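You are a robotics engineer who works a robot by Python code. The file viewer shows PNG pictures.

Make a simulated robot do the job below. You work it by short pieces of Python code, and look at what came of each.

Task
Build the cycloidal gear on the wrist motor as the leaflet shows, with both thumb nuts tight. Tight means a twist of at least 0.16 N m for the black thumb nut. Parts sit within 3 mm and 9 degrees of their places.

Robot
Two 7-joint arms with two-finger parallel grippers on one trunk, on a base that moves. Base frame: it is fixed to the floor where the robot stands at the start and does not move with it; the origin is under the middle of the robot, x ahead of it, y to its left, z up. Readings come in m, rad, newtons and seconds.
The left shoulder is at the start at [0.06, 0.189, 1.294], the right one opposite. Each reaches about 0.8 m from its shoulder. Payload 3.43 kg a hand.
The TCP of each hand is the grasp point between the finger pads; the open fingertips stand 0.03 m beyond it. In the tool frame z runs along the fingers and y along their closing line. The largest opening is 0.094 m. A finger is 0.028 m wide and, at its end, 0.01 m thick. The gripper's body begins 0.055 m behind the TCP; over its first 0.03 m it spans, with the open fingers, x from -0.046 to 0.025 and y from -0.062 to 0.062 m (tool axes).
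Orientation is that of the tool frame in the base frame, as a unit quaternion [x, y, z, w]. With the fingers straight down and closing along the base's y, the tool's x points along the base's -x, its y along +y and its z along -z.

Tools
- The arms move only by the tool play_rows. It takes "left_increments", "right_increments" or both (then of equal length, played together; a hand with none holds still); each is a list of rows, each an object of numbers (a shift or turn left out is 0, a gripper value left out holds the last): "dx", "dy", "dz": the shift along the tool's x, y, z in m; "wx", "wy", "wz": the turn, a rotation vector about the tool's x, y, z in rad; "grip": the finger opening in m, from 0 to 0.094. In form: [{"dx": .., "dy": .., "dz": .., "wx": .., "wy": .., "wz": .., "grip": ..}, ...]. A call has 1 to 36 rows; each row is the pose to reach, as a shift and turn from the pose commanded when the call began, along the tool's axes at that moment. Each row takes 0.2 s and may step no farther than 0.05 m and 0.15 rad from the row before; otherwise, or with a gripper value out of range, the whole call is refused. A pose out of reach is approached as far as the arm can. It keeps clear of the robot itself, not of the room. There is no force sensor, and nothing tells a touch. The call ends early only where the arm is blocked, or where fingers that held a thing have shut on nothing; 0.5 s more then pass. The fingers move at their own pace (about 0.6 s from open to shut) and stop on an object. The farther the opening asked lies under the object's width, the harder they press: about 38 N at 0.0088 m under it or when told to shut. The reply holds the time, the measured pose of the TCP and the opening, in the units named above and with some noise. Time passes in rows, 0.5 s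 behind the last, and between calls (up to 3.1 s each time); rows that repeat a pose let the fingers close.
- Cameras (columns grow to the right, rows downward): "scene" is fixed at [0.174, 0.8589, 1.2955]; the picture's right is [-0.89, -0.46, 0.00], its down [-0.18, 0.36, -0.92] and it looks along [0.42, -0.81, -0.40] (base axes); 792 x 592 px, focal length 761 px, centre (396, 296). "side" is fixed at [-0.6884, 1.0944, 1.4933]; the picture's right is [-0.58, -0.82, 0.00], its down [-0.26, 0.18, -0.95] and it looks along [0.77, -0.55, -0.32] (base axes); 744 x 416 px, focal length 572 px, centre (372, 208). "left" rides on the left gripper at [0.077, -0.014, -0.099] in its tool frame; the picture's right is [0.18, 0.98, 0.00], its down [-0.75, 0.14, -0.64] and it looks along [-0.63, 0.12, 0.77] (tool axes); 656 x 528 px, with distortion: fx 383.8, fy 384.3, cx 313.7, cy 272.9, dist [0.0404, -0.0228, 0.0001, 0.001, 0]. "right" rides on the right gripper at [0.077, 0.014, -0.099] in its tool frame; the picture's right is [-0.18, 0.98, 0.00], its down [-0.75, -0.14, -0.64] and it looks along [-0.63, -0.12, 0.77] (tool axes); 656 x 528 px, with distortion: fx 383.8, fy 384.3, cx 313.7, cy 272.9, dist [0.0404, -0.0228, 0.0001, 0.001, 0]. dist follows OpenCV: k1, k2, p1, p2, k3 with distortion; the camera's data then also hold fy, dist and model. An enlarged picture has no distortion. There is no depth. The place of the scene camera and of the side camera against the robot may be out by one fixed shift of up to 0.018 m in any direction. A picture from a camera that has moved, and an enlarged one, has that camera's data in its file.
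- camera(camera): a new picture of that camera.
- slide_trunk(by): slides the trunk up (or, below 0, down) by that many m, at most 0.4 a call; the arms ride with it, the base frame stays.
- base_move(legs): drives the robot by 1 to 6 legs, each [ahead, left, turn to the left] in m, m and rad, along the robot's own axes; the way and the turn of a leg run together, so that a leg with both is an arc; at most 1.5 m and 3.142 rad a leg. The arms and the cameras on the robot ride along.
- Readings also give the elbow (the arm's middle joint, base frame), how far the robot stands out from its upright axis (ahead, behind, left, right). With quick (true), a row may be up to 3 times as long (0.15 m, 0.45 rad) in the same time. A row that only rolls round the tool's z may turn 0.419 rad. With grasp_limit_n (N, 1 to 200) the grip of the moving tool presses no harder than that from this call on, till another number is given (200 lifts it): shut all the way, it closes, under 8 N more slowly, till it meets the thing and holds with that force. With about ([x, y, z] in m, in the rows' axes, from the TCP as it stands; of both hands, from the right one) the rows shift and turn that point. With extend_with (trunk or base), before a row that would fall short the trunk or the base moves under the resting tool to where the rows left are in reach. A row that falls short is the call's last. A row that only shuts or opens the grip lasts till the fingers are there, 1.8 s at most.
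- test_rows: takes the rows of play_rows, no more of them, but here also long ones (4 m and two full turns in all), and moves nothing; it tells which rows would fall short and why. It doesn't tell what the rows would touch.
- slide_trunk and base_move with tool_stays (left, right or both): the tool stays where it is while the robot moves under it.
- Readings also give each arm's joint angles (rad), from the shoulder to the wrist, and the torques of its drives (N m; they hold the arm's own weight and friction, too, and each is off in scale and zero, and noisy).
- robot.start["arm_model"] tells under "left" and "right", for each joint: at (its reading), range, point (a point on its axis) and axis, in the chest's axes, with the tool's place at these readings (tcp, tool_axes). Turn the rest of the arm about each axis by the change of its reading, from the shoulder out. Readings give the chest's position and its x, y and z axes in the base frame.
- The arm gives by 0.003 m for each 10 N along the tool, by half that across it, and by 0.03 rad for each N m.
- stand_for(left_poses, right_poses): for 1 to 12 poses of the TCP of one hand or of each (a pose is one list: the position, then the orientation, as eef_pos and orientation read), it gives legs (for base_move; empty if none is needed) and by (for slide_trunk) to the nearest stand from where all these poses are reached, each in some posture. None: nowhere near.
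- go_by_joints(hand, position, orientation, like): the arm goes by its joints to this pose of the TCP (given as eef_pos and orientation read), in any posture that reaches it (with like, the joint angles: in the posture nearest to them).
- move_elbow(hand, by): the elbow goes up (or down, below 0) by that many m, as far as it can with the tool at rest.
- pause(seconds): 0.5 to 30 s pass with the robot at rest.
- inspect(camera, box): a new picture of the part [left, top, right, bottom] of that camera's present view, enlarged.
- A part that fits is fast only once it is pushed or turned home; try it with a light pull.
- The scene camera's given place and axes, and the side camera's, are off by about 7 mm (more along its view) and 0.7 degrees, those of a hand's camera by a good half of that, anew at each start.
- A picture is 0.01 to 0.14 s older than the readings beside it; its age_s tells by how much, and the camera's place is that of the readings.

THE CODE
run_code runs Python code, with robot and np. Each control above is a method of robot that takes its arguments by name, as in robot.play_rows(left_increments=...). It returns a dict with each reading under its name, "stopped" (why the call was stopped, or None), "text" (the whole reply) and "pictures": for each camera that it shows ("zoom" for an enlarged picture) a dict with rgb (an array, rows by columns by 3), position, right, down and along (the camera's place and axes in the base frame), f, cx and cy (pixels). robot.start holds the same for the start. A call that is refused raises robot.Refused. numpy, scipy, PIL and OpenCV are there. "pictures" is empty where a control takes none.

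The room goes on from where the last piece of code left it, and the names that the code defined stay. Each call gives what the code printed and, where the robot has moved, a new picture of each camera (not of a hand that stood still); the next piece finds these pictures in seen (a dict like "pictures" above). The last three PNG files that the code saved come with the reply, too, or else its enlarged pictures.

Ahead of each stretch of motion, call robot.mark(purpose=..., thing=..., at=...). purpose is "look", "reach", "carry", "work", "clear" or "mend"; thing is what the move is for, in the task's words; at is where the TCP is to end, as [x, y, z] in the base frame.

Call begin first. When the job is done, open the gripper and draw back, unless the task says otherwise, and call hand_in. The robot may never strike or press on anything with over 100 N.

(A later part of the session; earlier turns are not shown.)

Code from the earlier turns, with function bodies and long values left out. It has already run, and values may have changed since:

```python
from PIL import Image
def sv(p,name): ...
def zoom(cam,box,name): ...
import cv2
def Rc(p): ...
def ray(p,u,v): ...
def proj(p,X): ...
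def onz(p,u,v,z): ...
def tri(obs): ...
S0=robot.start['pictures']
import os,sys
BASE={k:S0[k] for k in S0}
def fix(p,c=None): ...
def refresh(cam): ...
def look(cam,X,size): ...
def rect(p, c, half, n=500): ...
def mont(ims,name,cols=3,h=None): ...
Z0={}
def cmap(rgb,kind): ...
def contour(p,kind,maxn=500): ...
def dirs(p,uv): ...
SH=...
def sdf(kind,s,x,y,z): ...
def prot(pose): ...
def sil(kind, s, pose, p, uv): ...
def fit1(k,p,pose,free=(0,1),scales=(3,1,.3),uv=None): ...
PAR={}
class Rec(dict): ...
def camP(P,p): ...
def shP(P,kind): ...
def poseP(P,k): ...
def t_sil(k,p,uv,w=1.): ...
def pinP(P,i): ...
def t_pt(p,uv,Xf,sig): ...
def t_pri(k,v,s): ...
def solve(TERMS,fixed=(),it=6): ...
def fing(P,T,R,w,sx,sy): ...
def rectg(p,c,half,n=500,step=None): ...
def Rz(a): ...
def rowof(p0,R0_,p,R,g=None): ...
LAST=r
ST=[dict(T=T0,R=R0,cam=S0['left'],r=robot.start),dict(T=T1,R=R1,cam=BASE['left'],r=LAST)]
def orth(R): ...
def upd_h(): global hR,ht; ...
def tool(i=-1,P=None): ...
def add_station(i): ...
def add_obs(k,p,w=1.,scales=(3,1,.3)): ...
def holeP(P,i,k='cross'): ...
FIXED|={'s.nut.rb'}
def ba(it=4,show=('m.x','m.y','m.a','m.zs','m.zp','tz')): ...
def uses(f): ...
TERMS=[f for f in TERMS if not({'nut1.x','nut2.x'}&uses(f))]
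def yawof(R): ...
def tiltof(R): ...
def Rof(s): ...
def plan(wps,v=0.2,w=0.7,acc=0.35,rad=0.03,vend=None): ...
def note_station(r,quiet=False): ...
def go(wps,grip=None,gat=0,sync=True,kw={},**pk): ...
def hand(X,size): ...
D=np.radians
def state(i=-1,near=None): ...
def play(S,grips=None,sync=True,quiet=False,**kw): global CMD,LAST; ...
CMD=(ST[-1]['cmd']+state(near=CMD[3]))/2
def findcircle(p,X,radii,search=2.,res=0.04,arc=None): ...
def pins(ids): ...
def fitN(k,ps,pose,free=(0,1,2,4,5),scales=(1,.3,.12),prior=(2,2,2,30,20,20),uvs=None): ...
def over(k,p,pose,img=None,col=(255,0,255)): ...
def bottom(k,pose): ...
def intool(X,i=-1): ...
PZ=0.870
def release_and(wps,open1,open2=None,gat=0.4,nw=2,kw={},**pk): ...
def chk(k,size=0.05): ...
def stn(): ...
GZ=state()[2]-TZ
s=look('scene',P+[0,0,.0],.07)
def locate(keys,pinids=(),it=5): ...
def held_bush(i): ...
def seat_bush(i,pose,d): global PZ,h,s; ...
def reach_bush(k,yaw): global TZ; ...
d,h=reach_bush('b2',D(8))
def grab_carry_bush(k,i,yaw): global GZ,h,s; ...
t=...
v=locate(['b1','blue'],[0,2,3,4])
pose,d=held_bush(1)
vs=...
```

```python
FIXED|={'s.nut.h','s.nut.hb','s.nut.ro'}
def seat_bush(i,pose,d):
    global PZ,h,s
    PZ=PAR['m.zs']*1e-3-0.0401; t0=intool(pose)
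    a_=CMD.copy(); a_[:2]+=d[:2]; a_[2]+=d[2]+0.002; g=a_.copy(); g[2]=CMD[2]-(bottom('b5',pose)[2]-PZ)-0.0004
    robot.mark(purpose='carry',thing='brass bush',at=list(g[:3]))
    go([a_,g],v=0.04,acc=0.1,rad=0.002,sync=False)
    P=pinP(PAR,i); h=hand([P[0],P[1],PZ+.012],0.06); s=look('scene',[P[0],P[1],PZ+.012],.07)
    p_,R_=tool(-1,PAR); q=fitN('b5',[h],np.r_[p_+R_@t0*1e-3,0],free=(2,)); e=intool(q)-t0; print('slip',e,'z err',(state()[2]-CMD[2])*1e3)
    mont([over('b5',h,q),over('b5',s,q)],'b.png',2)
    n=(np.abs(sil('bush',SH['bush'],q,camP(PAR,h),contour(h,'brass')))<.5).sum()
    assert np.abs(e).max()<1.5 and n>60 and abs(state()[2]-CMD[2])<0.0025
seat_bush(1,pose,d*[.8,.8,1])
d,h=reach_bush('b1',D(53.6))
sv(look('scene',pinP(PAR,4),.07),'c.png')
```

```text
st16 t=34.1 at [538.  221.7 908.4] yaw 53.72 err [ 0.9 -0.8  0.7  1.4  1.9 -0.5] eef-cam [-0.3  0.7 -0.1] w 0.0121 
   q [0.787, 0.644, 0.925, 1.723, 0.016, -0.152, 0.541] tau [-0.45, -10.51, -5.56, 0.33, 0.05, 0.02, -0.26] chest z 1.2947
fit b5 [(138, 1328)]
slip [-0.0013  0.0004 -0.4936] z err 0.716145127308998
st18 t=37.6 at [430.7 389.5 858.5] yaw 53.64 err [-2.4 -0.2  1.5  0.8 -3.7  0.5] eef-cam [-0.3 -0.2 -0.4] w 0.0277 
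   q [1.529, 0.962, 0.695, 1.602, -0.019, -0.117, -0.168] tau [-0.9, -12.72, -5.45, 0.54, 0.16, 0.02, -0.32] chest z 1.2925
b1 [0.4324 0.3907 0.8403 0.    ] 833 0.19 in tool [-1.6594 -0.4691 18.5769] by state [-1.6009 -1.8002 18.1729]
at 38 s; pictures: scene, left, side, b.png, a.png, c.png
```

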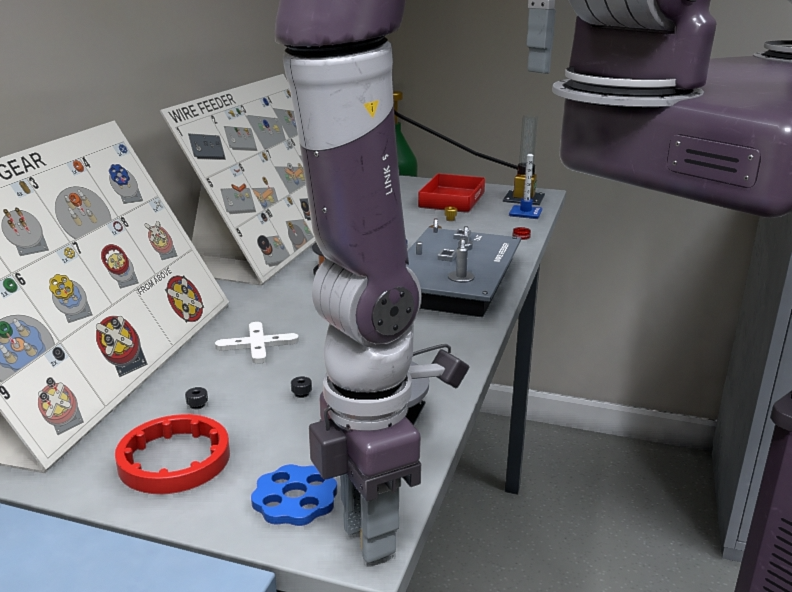

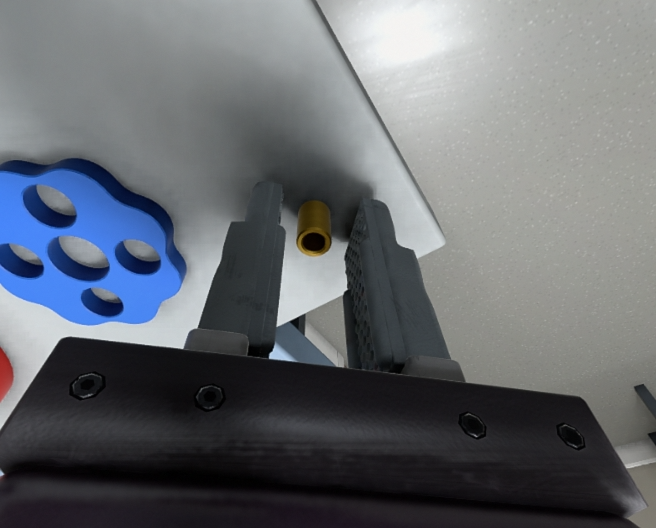

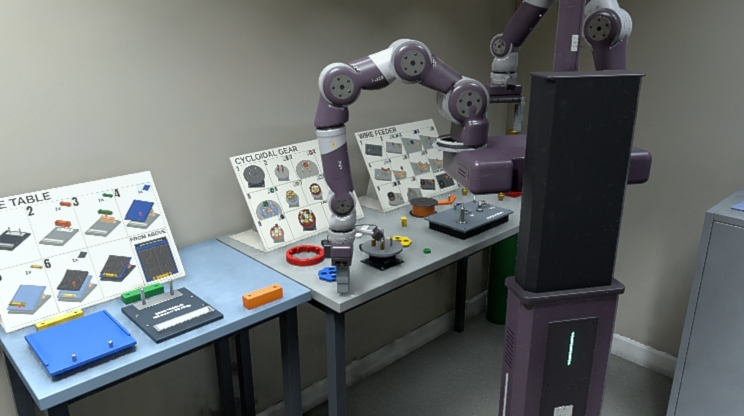

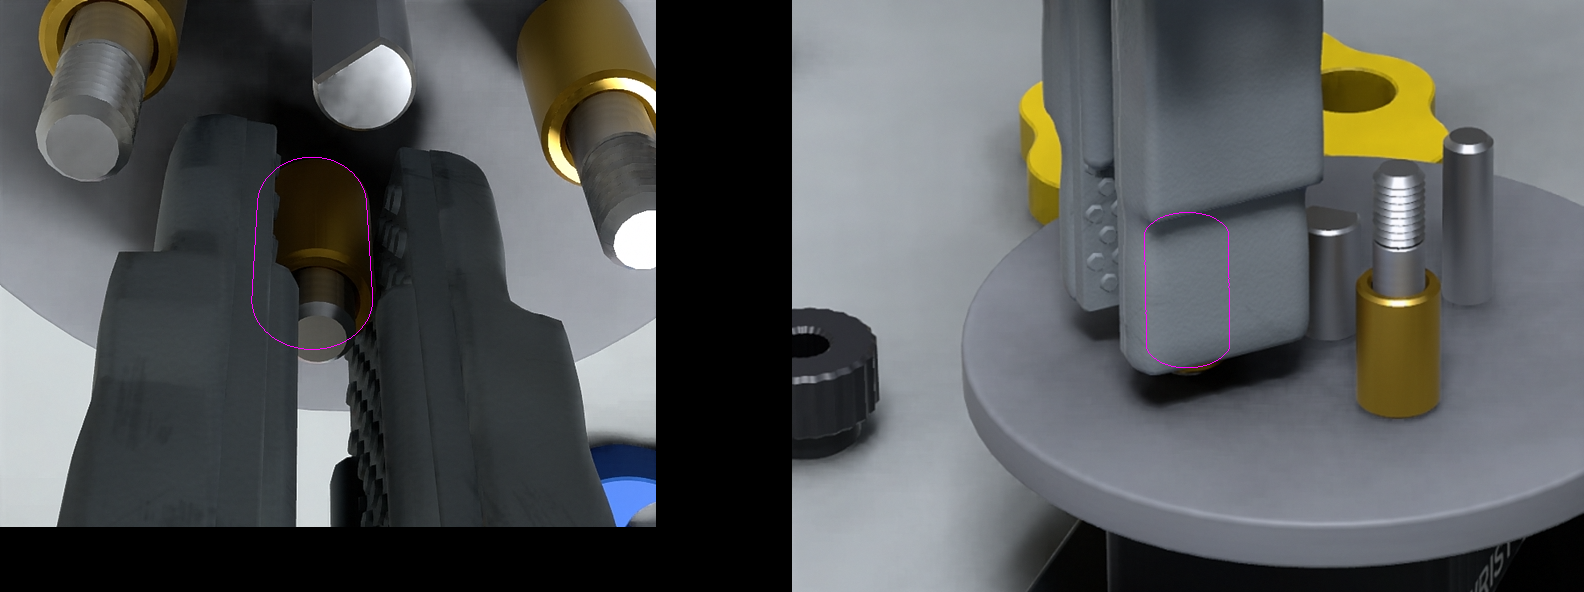

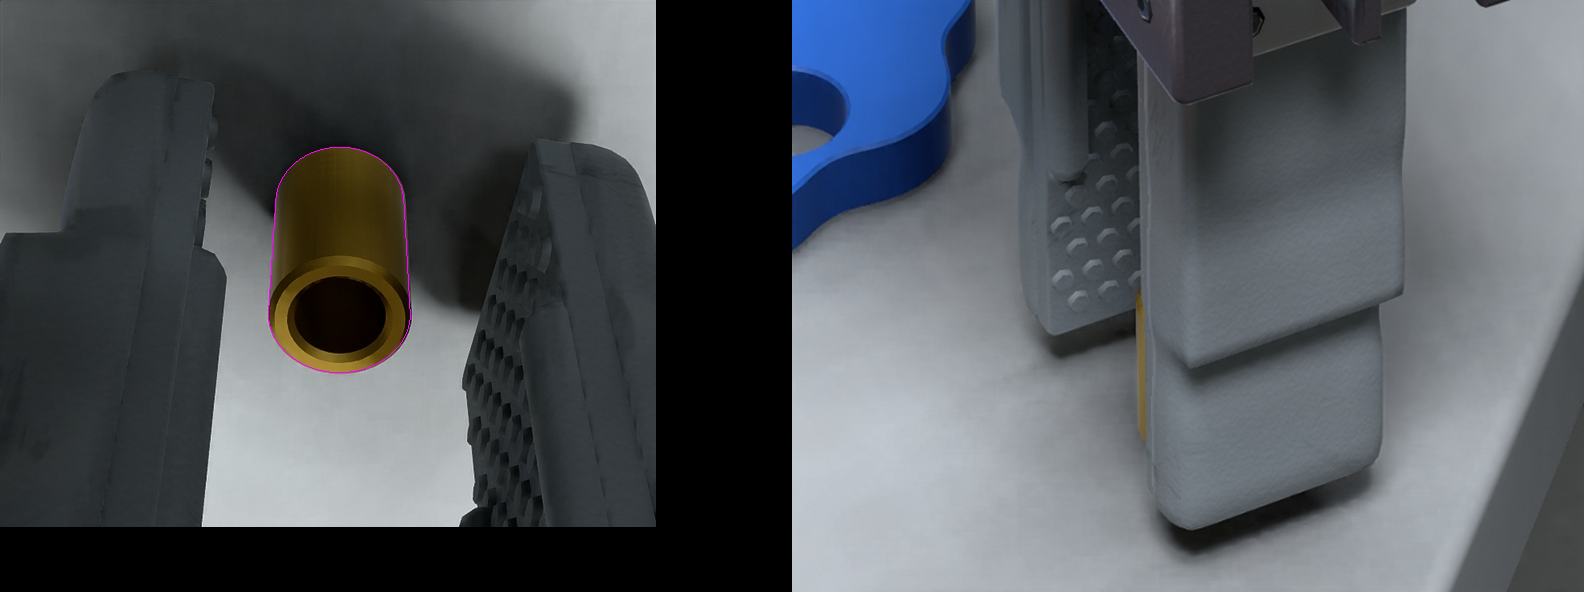

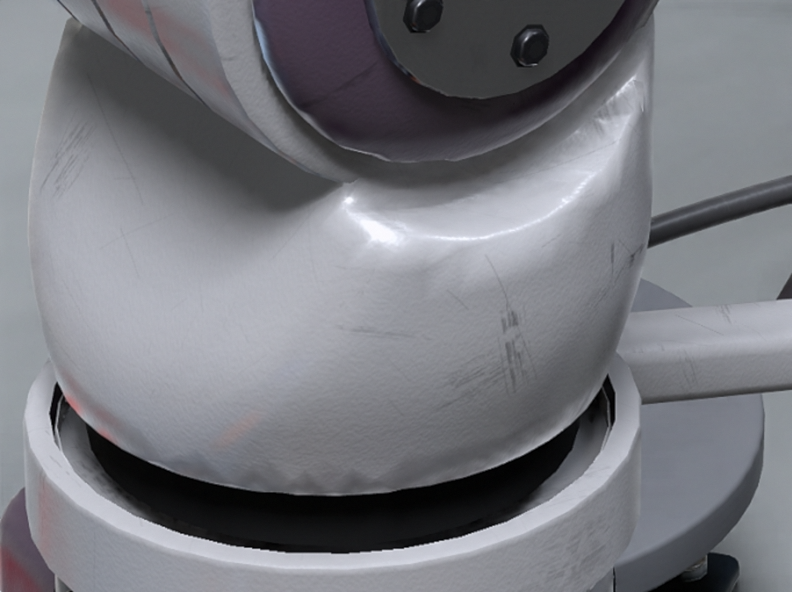

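```python
add_obs('b1',h); locate(['blue'])
grab_carry_bush('b1',3,D(53.6))
```

```text
b1 left [-0.7  1.1  0.   0. ] 833 0.19
blue left [-0.1  1.1  0.   1.5] 2041 0.17
cost 496.9 m.x=522.78(0.31) m.y=202.90(0.29) m.a=-634.89(1.63) m.zs=909.69(0.38) m.zp=897.86(0.38) m.zc=889.17(0.40) tz=819.57(0.37) b1.x=433.04(0.35) b1.y=389.86(0.34) b2.x=457.46(0.33) b2.y=321.18(0.31) b3.x=492.85(0.32) b3.y=279.73(0.30)
left [-0.0124 -3.3186  0.1057  4.6842 -2.1783  0.5933] scene [-1.542  -1.585  14.8809 -2.9981 13.937  -0.5607]
station [-0.84 -0.49  0.42  0.17 -1.14  0.46] [-0.71 -0.32  0.82]
in tool [-1.2048 -0.6166 17.8147]
st19 t=39.1 at [431.5 389.1 858.5] yaw 53.51 err [-1.5 -0.2  1.2 -1.7 -5.8 -0.5] eef-cam [-0.7  0.3 -0.1] w 0.012 
   q [1.529, 0.963, 0.691, 1.6, -0.026, -0.108, -0.162] tau [-0.3, -11.37, -5.73, 0.15, 0.09, 0.04, -0.23] chest z 1.2925
st20 t=42.2 at [509.5 182.2 944. ] yaw 53.50 err [ 1.2 -1.  -0.5 -1.7 -0.6 -2.4] eef-cam [-0.6  0.3  0.3] w 0.0119 
   q [0.665, 0.581, 0.817, 2.025, -0.005, -0.284, 0.681] tau [-0.95, -10.06, -5.34, 1.49, 0.13, 0.04, -0.29] chest z 1.2938
at 42 s; pictures: scene, left, side, a.png
```

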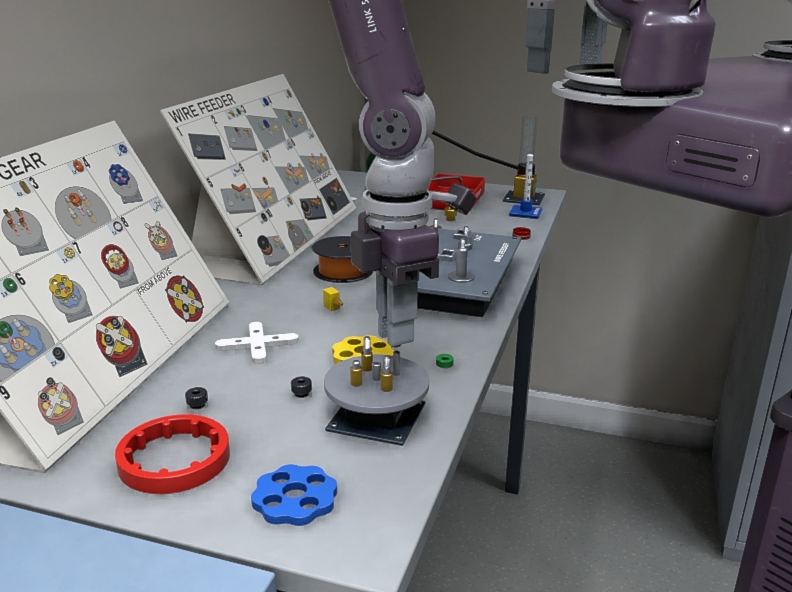

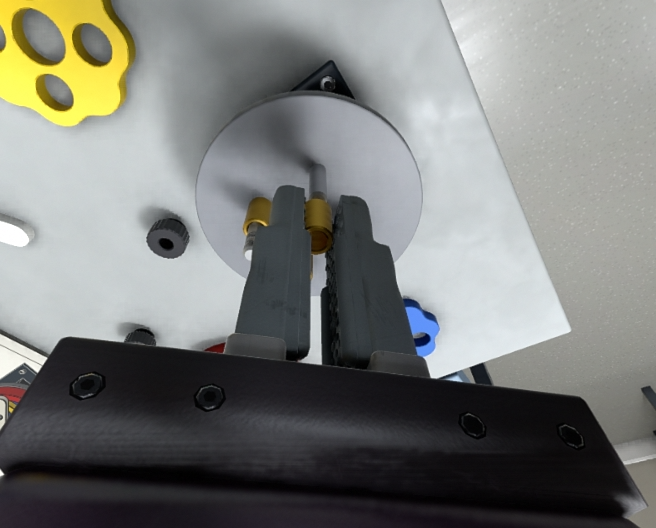

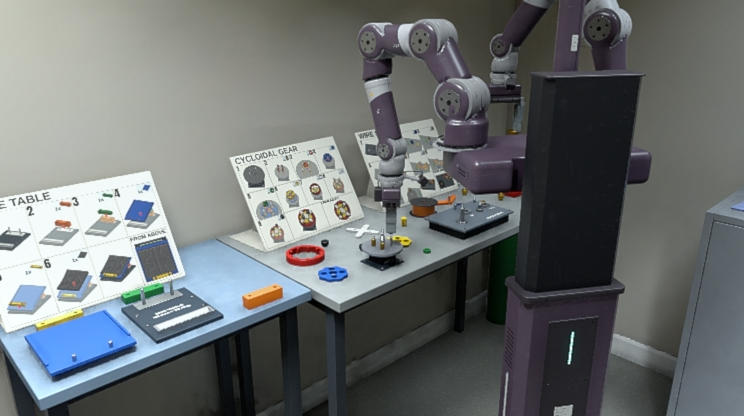

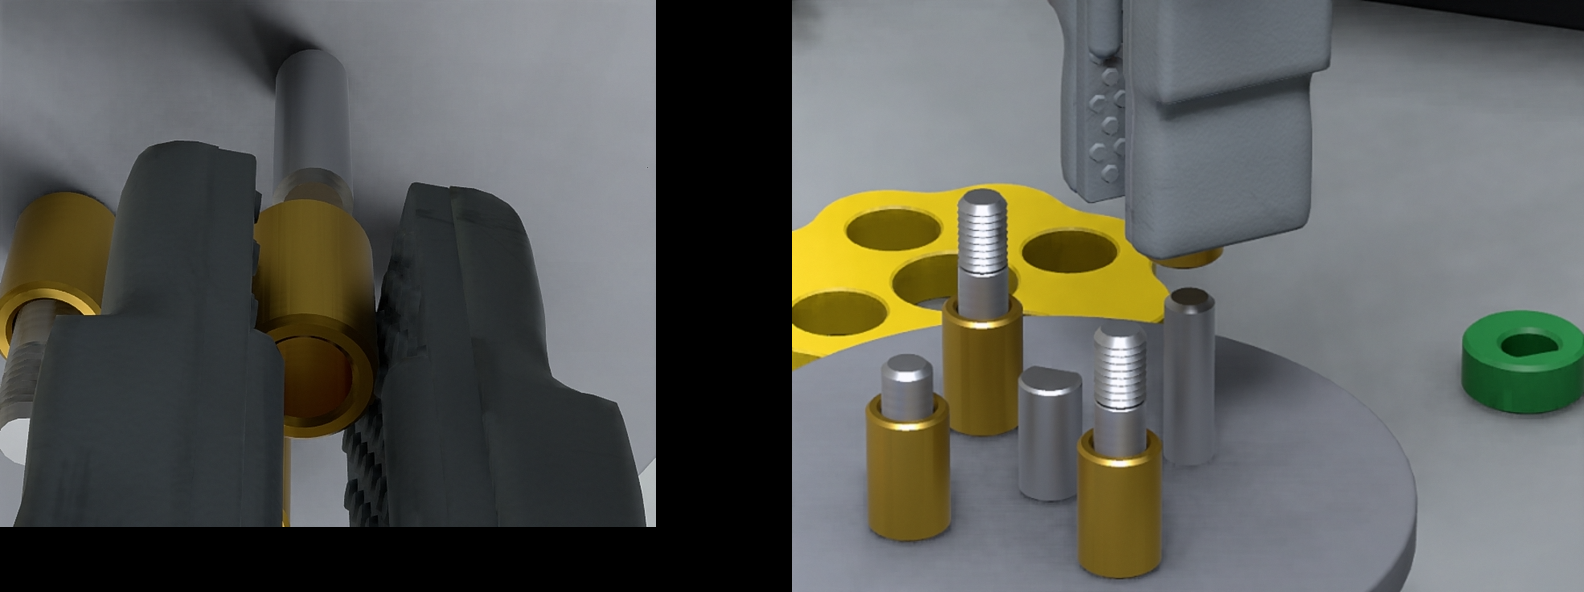

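```python
v=locate(['yellow','blue']); pose,d=held_bush(3)
t=[zoom('side',b_,'x.png') for b_ in ([620,160,744,260],[300,290,520,416],[100,310,320,416],[600,250,744,416],[0,330,150,416],[0,280,110,350])]
mont(t,'b.png',2)
t=[zoom('scene',b_,'x.png') for b_ in ([400,370,792,592],[620,100,792,300],[320,160,420,235],[430,80,590,240])]
mont(t,'c.png',2); os.remove('x.png')
```

```text
yellow left [ 0.5 -1.3  0.   0.4] 2094 0.04
blue left [ 0.5 -1.8  0.   0. ] 491 0.03
cost 501.7 m.x=522.80(0.29) m.y=202.89(0.28) m.a=-634.93(1.63) m.zs=909.62(0.37) m.zp=897.79(0.37) m.zc=889.10(0.39) tz=819.51(0.35) b1.x=433.06(0.34) b1.y=389.85(0.33) b2.x=457.48(0.32) b2.y=321.17(0.30) b3.x=492.87(0.31) b3.y=279.72(0.30)
left [ 0.1136 -3.3227  0.1446  4.6    -2.1664  0.6571] scene [-1.5545 -1.5283 14.9315 -2.9926 13.9406 -0.5491]
station [ 0.78  0.6   0.3  -0.9   0.43  0.44] [ 0.87  0.04 -0.46]
fit b5 [(232, 1387), (84, 2334)]
[ 0.5094  0.1832  0.9261  0.      0.0074 -0.0135] [-0.0837  0.2103 17.7591] [-0.3369  0.0979 38.5802] target-bottom [-1.3423 -0.1511 -7.5173]
at 42 s; pictures: a.png, b.png, c.png
```

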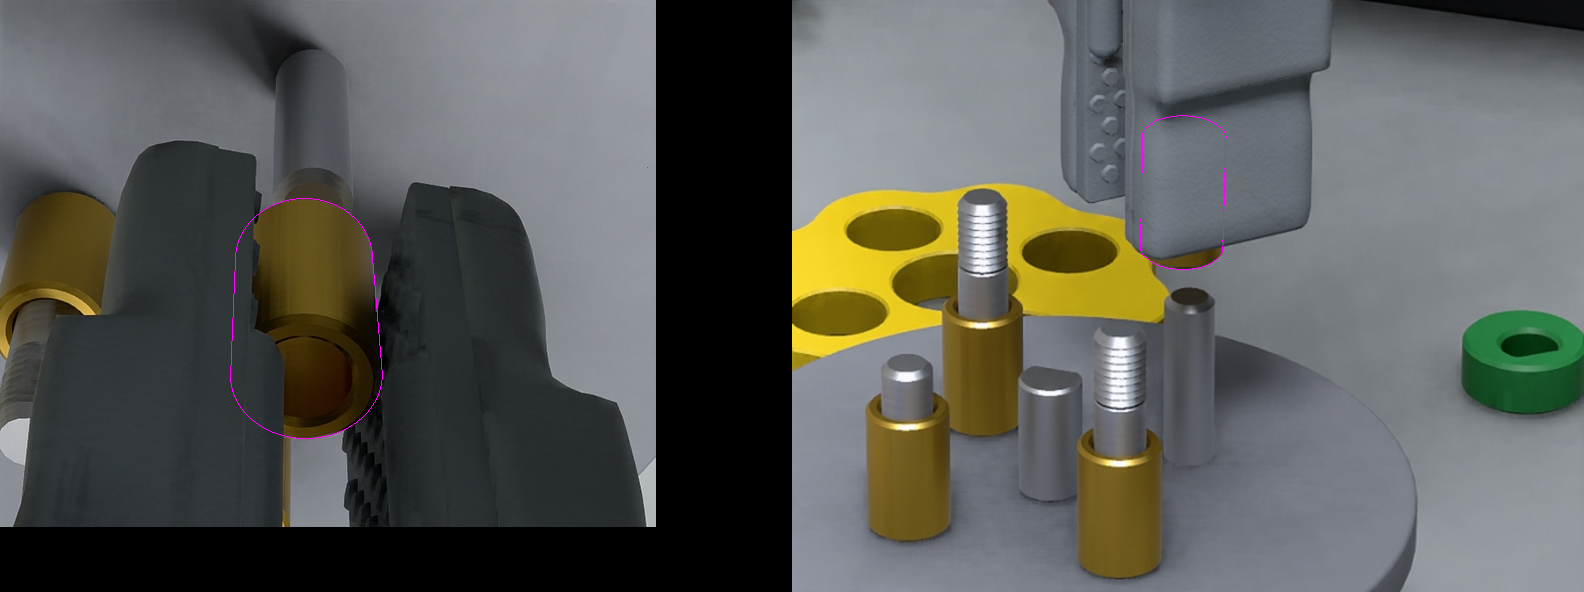

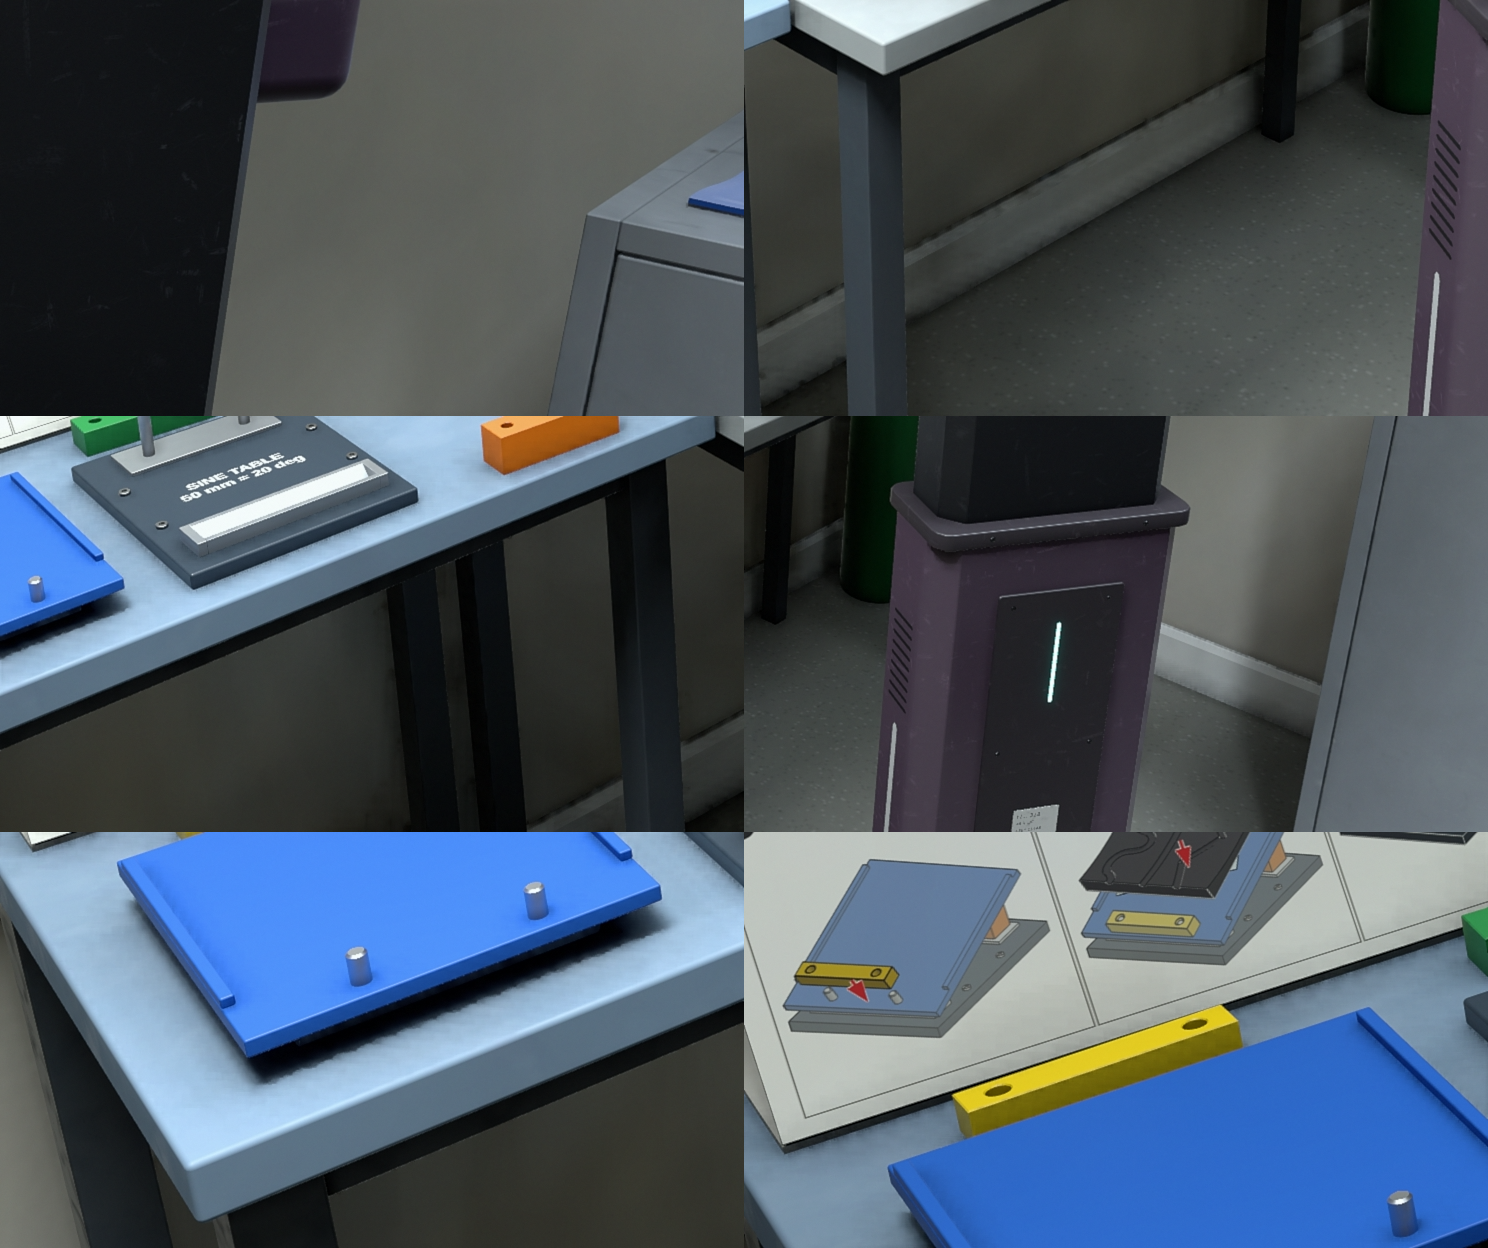

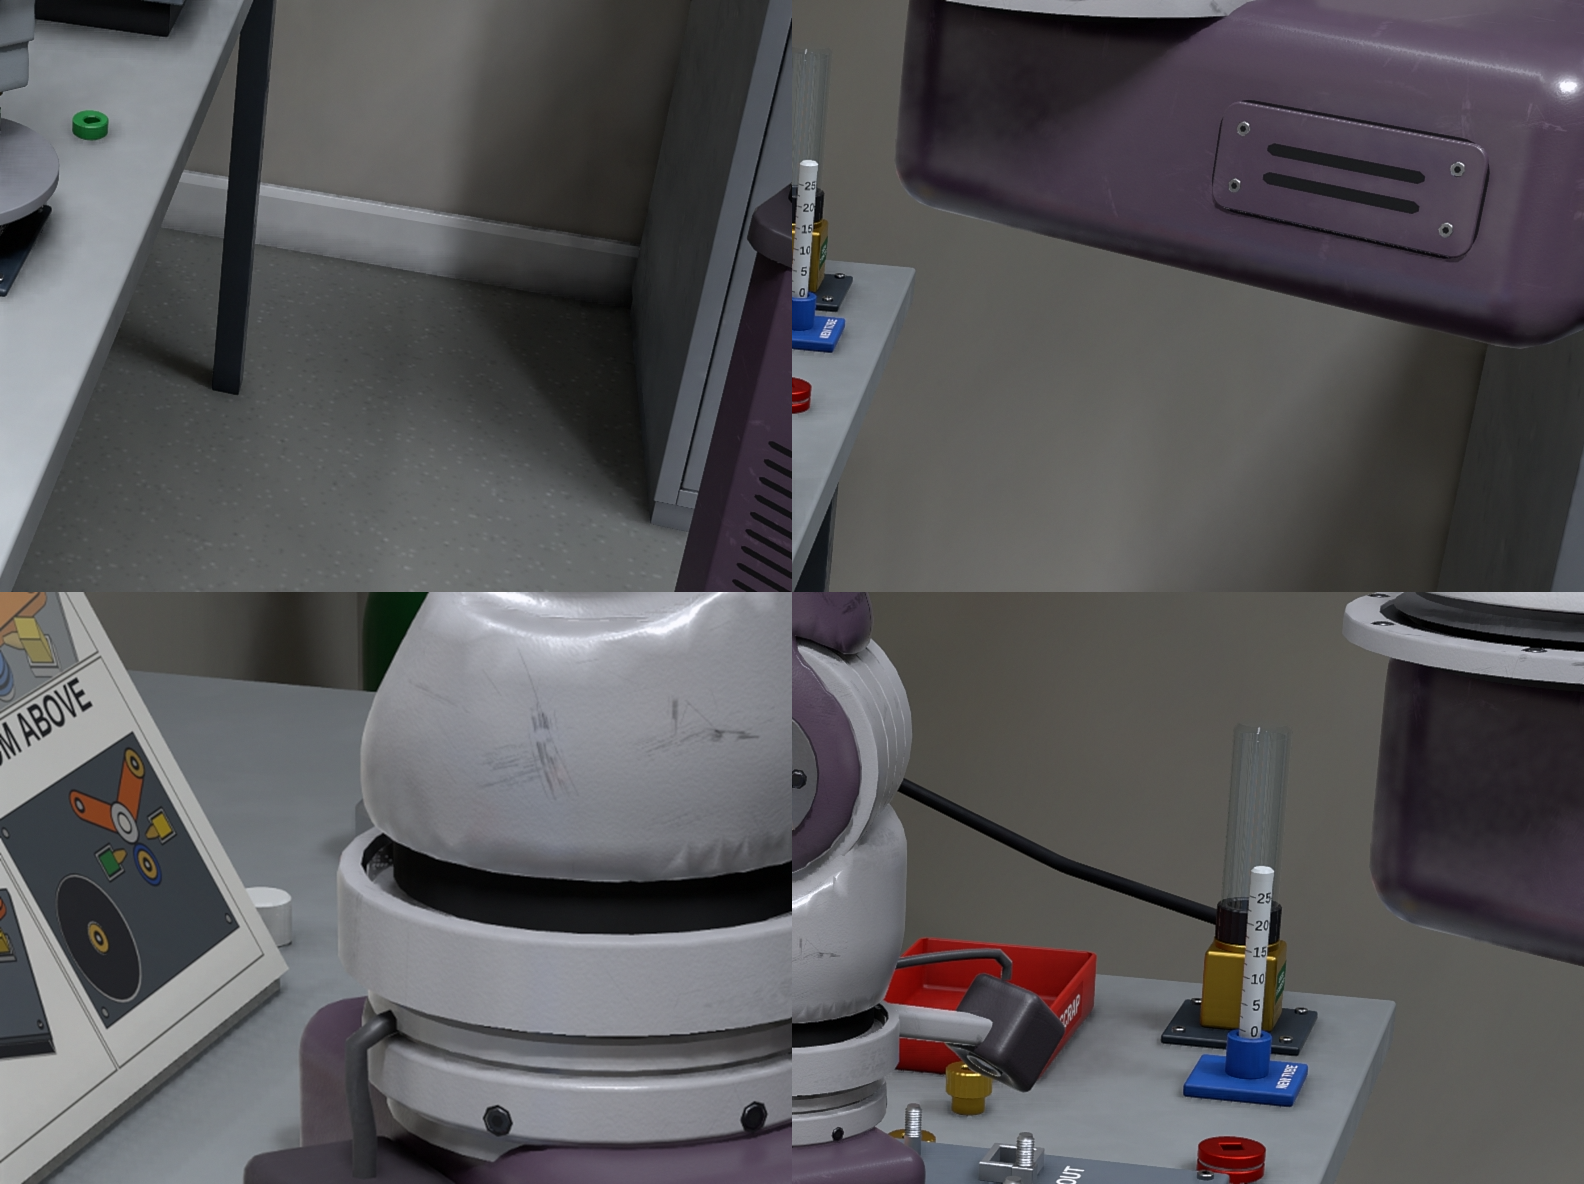

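```python
seat_bush(3,pose,d*[.9,.9,1])
def topview(p,z=0.825):
    q=fix(p); xs=np.arange(1.25,0.35,-0.002); ys=np.arange(0.55,-1.0,-0.002); yy,xx=np.meshgrid(ys,xs)
    Pw=np.stack([xx.ravel(),yy.ravel(),np.full(xx.size,z)],1); uv=proj(q,Pw).astype(np.float32); c_=(Pw-q['position'])@Rc(q)
    uv[(c_[:,2]<0.05)|(np.hypot(c_[:,0],c_[:,1])>1.3*c_[:,2])]=-99
    return cv2.remap(p['rgb'],uv[:,0].reshape(xx.shape),uv[:,1].reshape(xx.shape),cv2.INTER_LINEAR)
mont([topview(p) for p in (S0['scene'],BASE['scene'],S0['side'],S0['right'],BASE['right'],ST[2]['cam'])],'a.png',2)
```

```text
st21 t=43.8 at [507.7 182.9 907.8] yaw 53.47 err [ 0.3  0.  -0.4 -1.9 -1.8 -1.9] eef-cam [0.8 0.8 0. ] w 0.0119 
   q [0.667, 0.709, 0.852, 1.911, -0.005, -0.335, 0.677] tau [-0.46, -10.42, -5.15, 1.5, 0.04, 0.03, -0.24] chest z 1.2937
fit b5 [(20, 836)]
slip [-0.0002  0.0013  0.6908] z err -0.3733084382854246
at 44 s; pictures: scene, left, side, b.png, a.png
```

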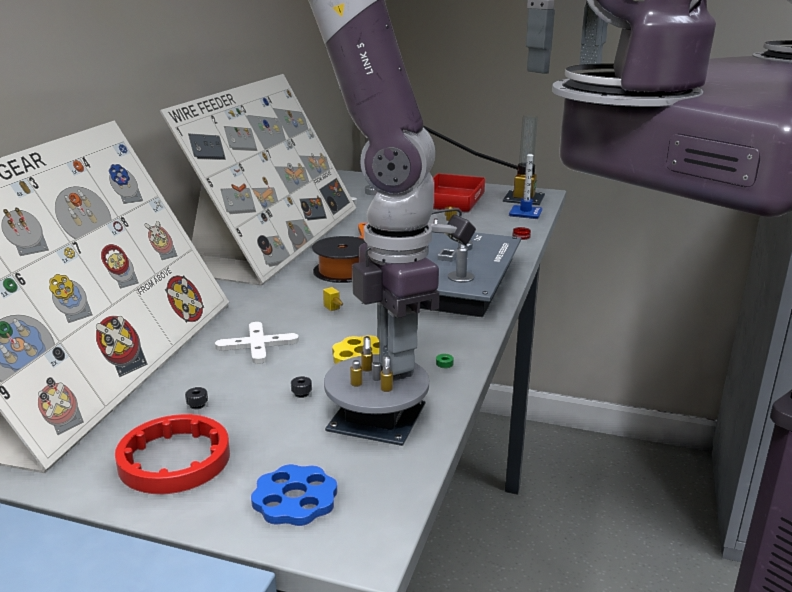

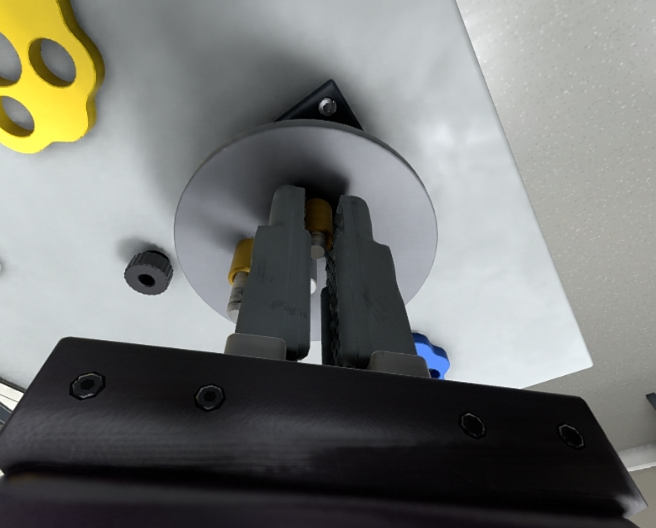

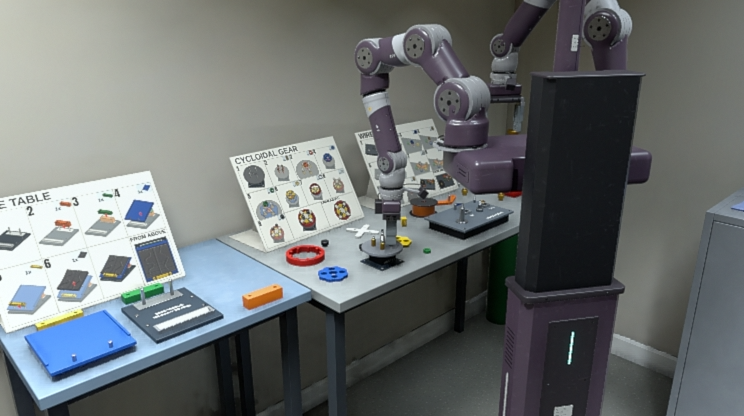

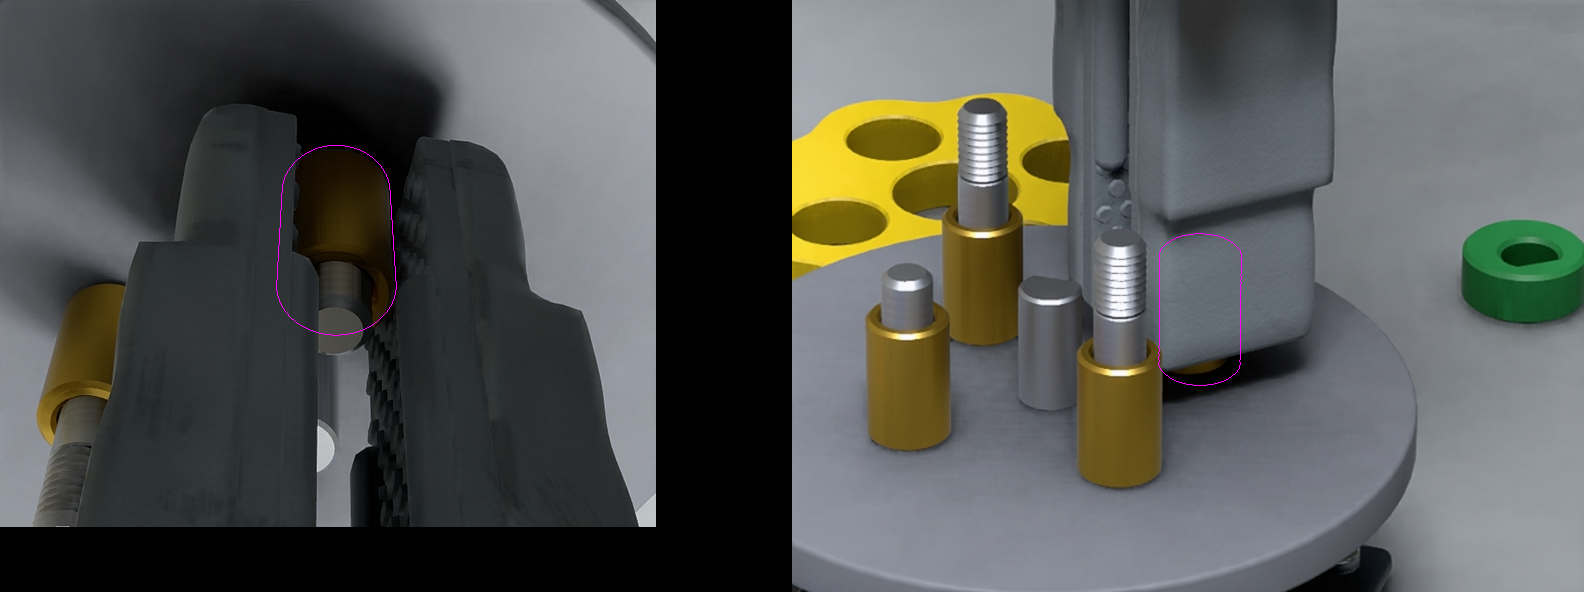

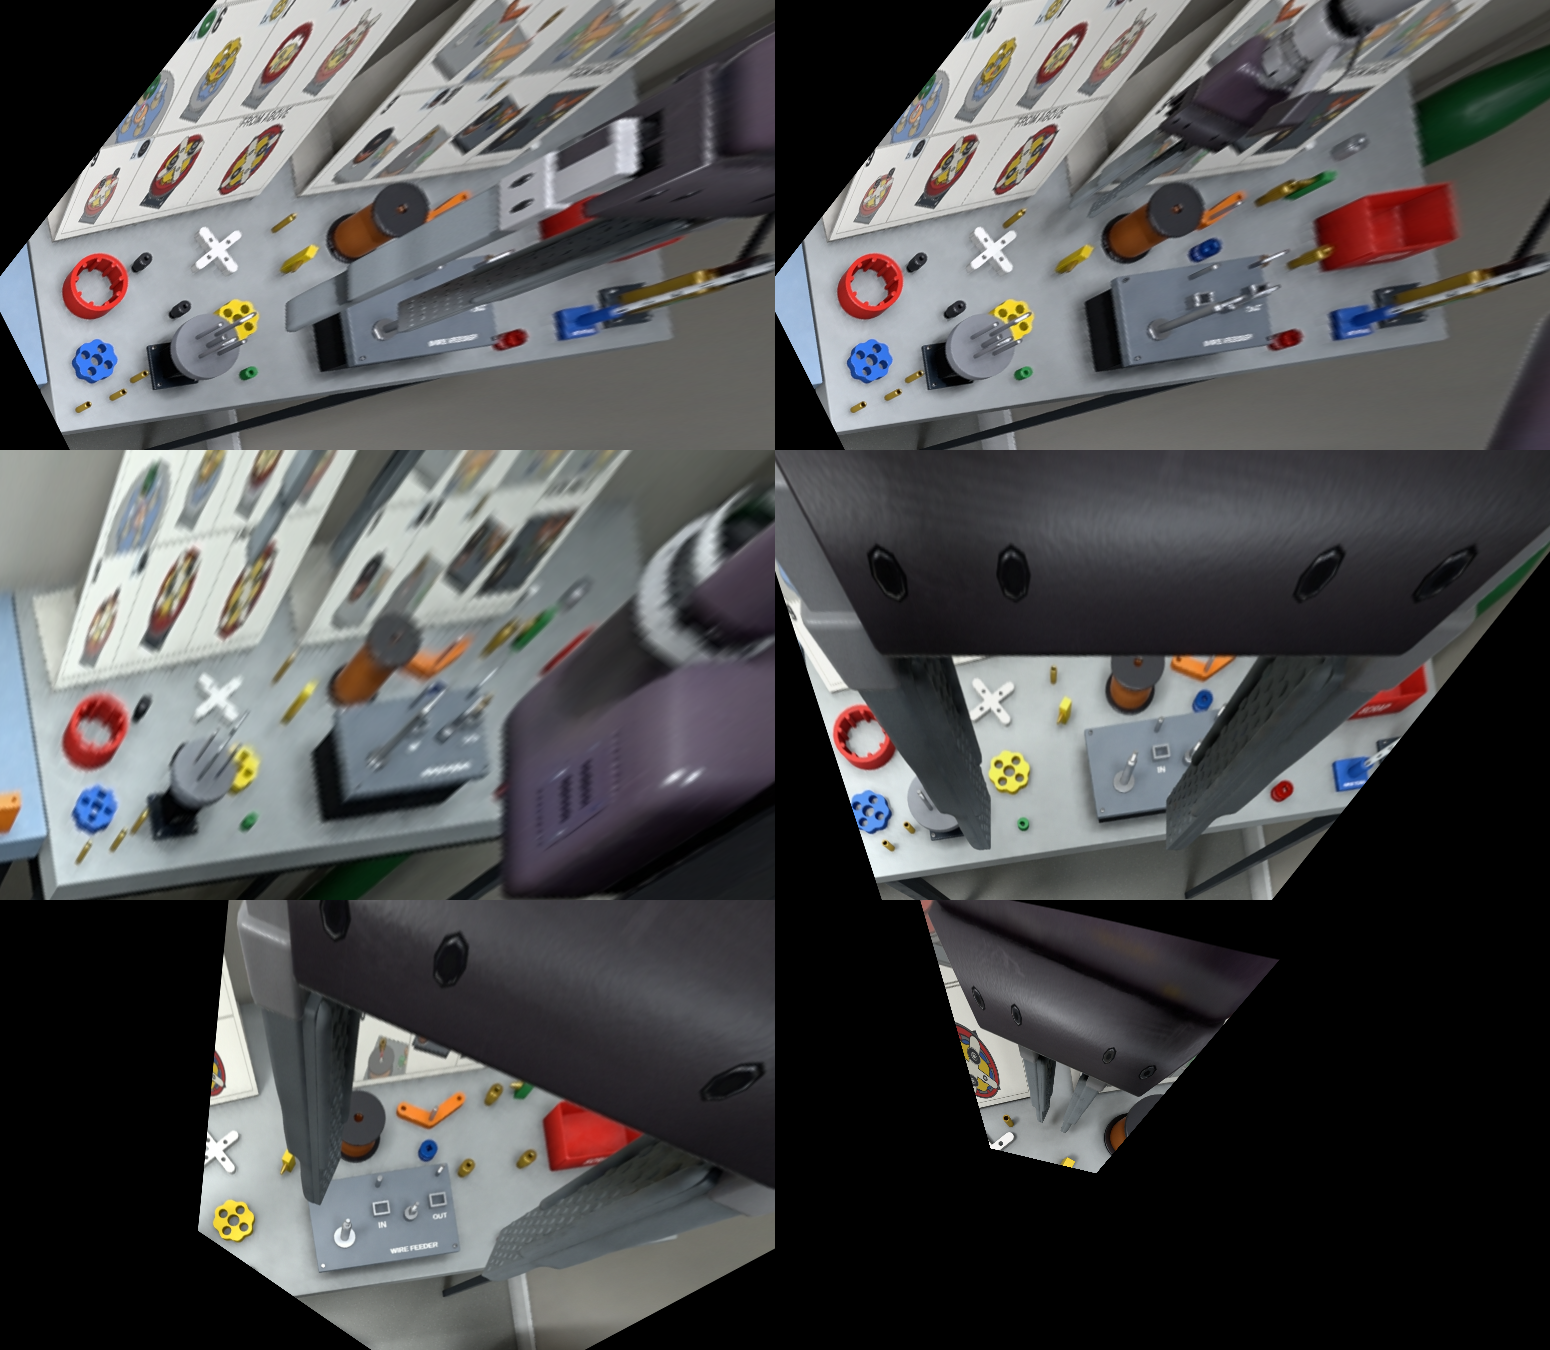

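```python
def orange_blobs(rgb,minpx=4):
    hsv=cv2.cvtColor(rgb,cv2.COLOR_RGB2HSV); m=((hsv[...,0]>=5)&(hsv[...,0]<=16)&(hsv[...,1]>130)&(hsv[...,2]>40)).astype(np.uint8)
    n,lab,st,ce=cv2.connectedComponentsWithStats(m); return [(int(ce[i,0]),int(ce[i,1]),int(st[i,4])) for i in range(1,n) if st[i,4]>=minpx]
for cam in('scene','side','right'): refresh(cam)
for n,p in [('right0',S0['right']),('right',BASE['right']),('left0',S0['left'])]+[(f'st{i}',ST[i]['cam']) for i in (1,2,3,8,13,18)]: print(n,orange_blobs(p['rgb'],8))
s0=fix(S0['scene']); d0=fix(S0['side'])
print('cabinet corner',tri([(s0,778,143),(d0,707,211)]),onz(s0,722,560,0),onz(s0,712,445,0))
print('wall',onz(s0,530,427,0),onz(d0,620,362,0),onz(d0,350,390,0),onz(d0,480,312,0))
print('blue table',[onz(d0,u,v,.80) for u,v in((311,292),(46,417),(215,238))])
t=[zoom('side',b_,'x.png') for b_ in ([680,175,744,225],[395,185,465,225],[215,270,300,320],[20,290,140,345],[335,190,405,230],[110,270,210,315])]
mont(t,'a.png',2)
t=[zoom('right',b_,'x.png') for b_ in ([0,0,220,180],[380,230,470,320],[180,200,300,310],[0,100,200,330])]
mont(t,'b.png',2); os.remove('x.png')
```

```text
right0 [(287, 345, 478), (226, 373, 550), (286, 369, 21)]
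right [(423, 252, 451), (436, 280, 55), (363, 318, 917)]
left0 [(460, 211, 1259), (434, 226, 52), (498, 229, 50), (648, 520, 134)]
st1 [(50, 219, 1373), (430, 213, 21), (23, 250, 120), (5, 280, 164), (394, 318, 13)]
st2 [(38, 214, 5176)]
st3 []
st8 []
st13 [(643, 397, 1383)]
st18 []
cabinet corner (array([ 0.1582, -0.8421,  0.9158]), [0.0474, 0.0474]) [ 0.1056 -0.7453  0.    ] [ 0.1757 -1.2317  0.    ]
wall [ 0.6787 -1.0809  0.    ] [ 0.5002 -1.103   0.    ] [ 1.0312 -0.0024  0.    ] [ 1.1899 -0.9186  0.    ]
blue table [array([0.5137, 0.4385, 0.8   ]), array([0.3612, 1.0666, 0.8   ]), array([1.0268, 0.5052, 0.8   ])]
at 44 s; pictures: a.png, b.png
```

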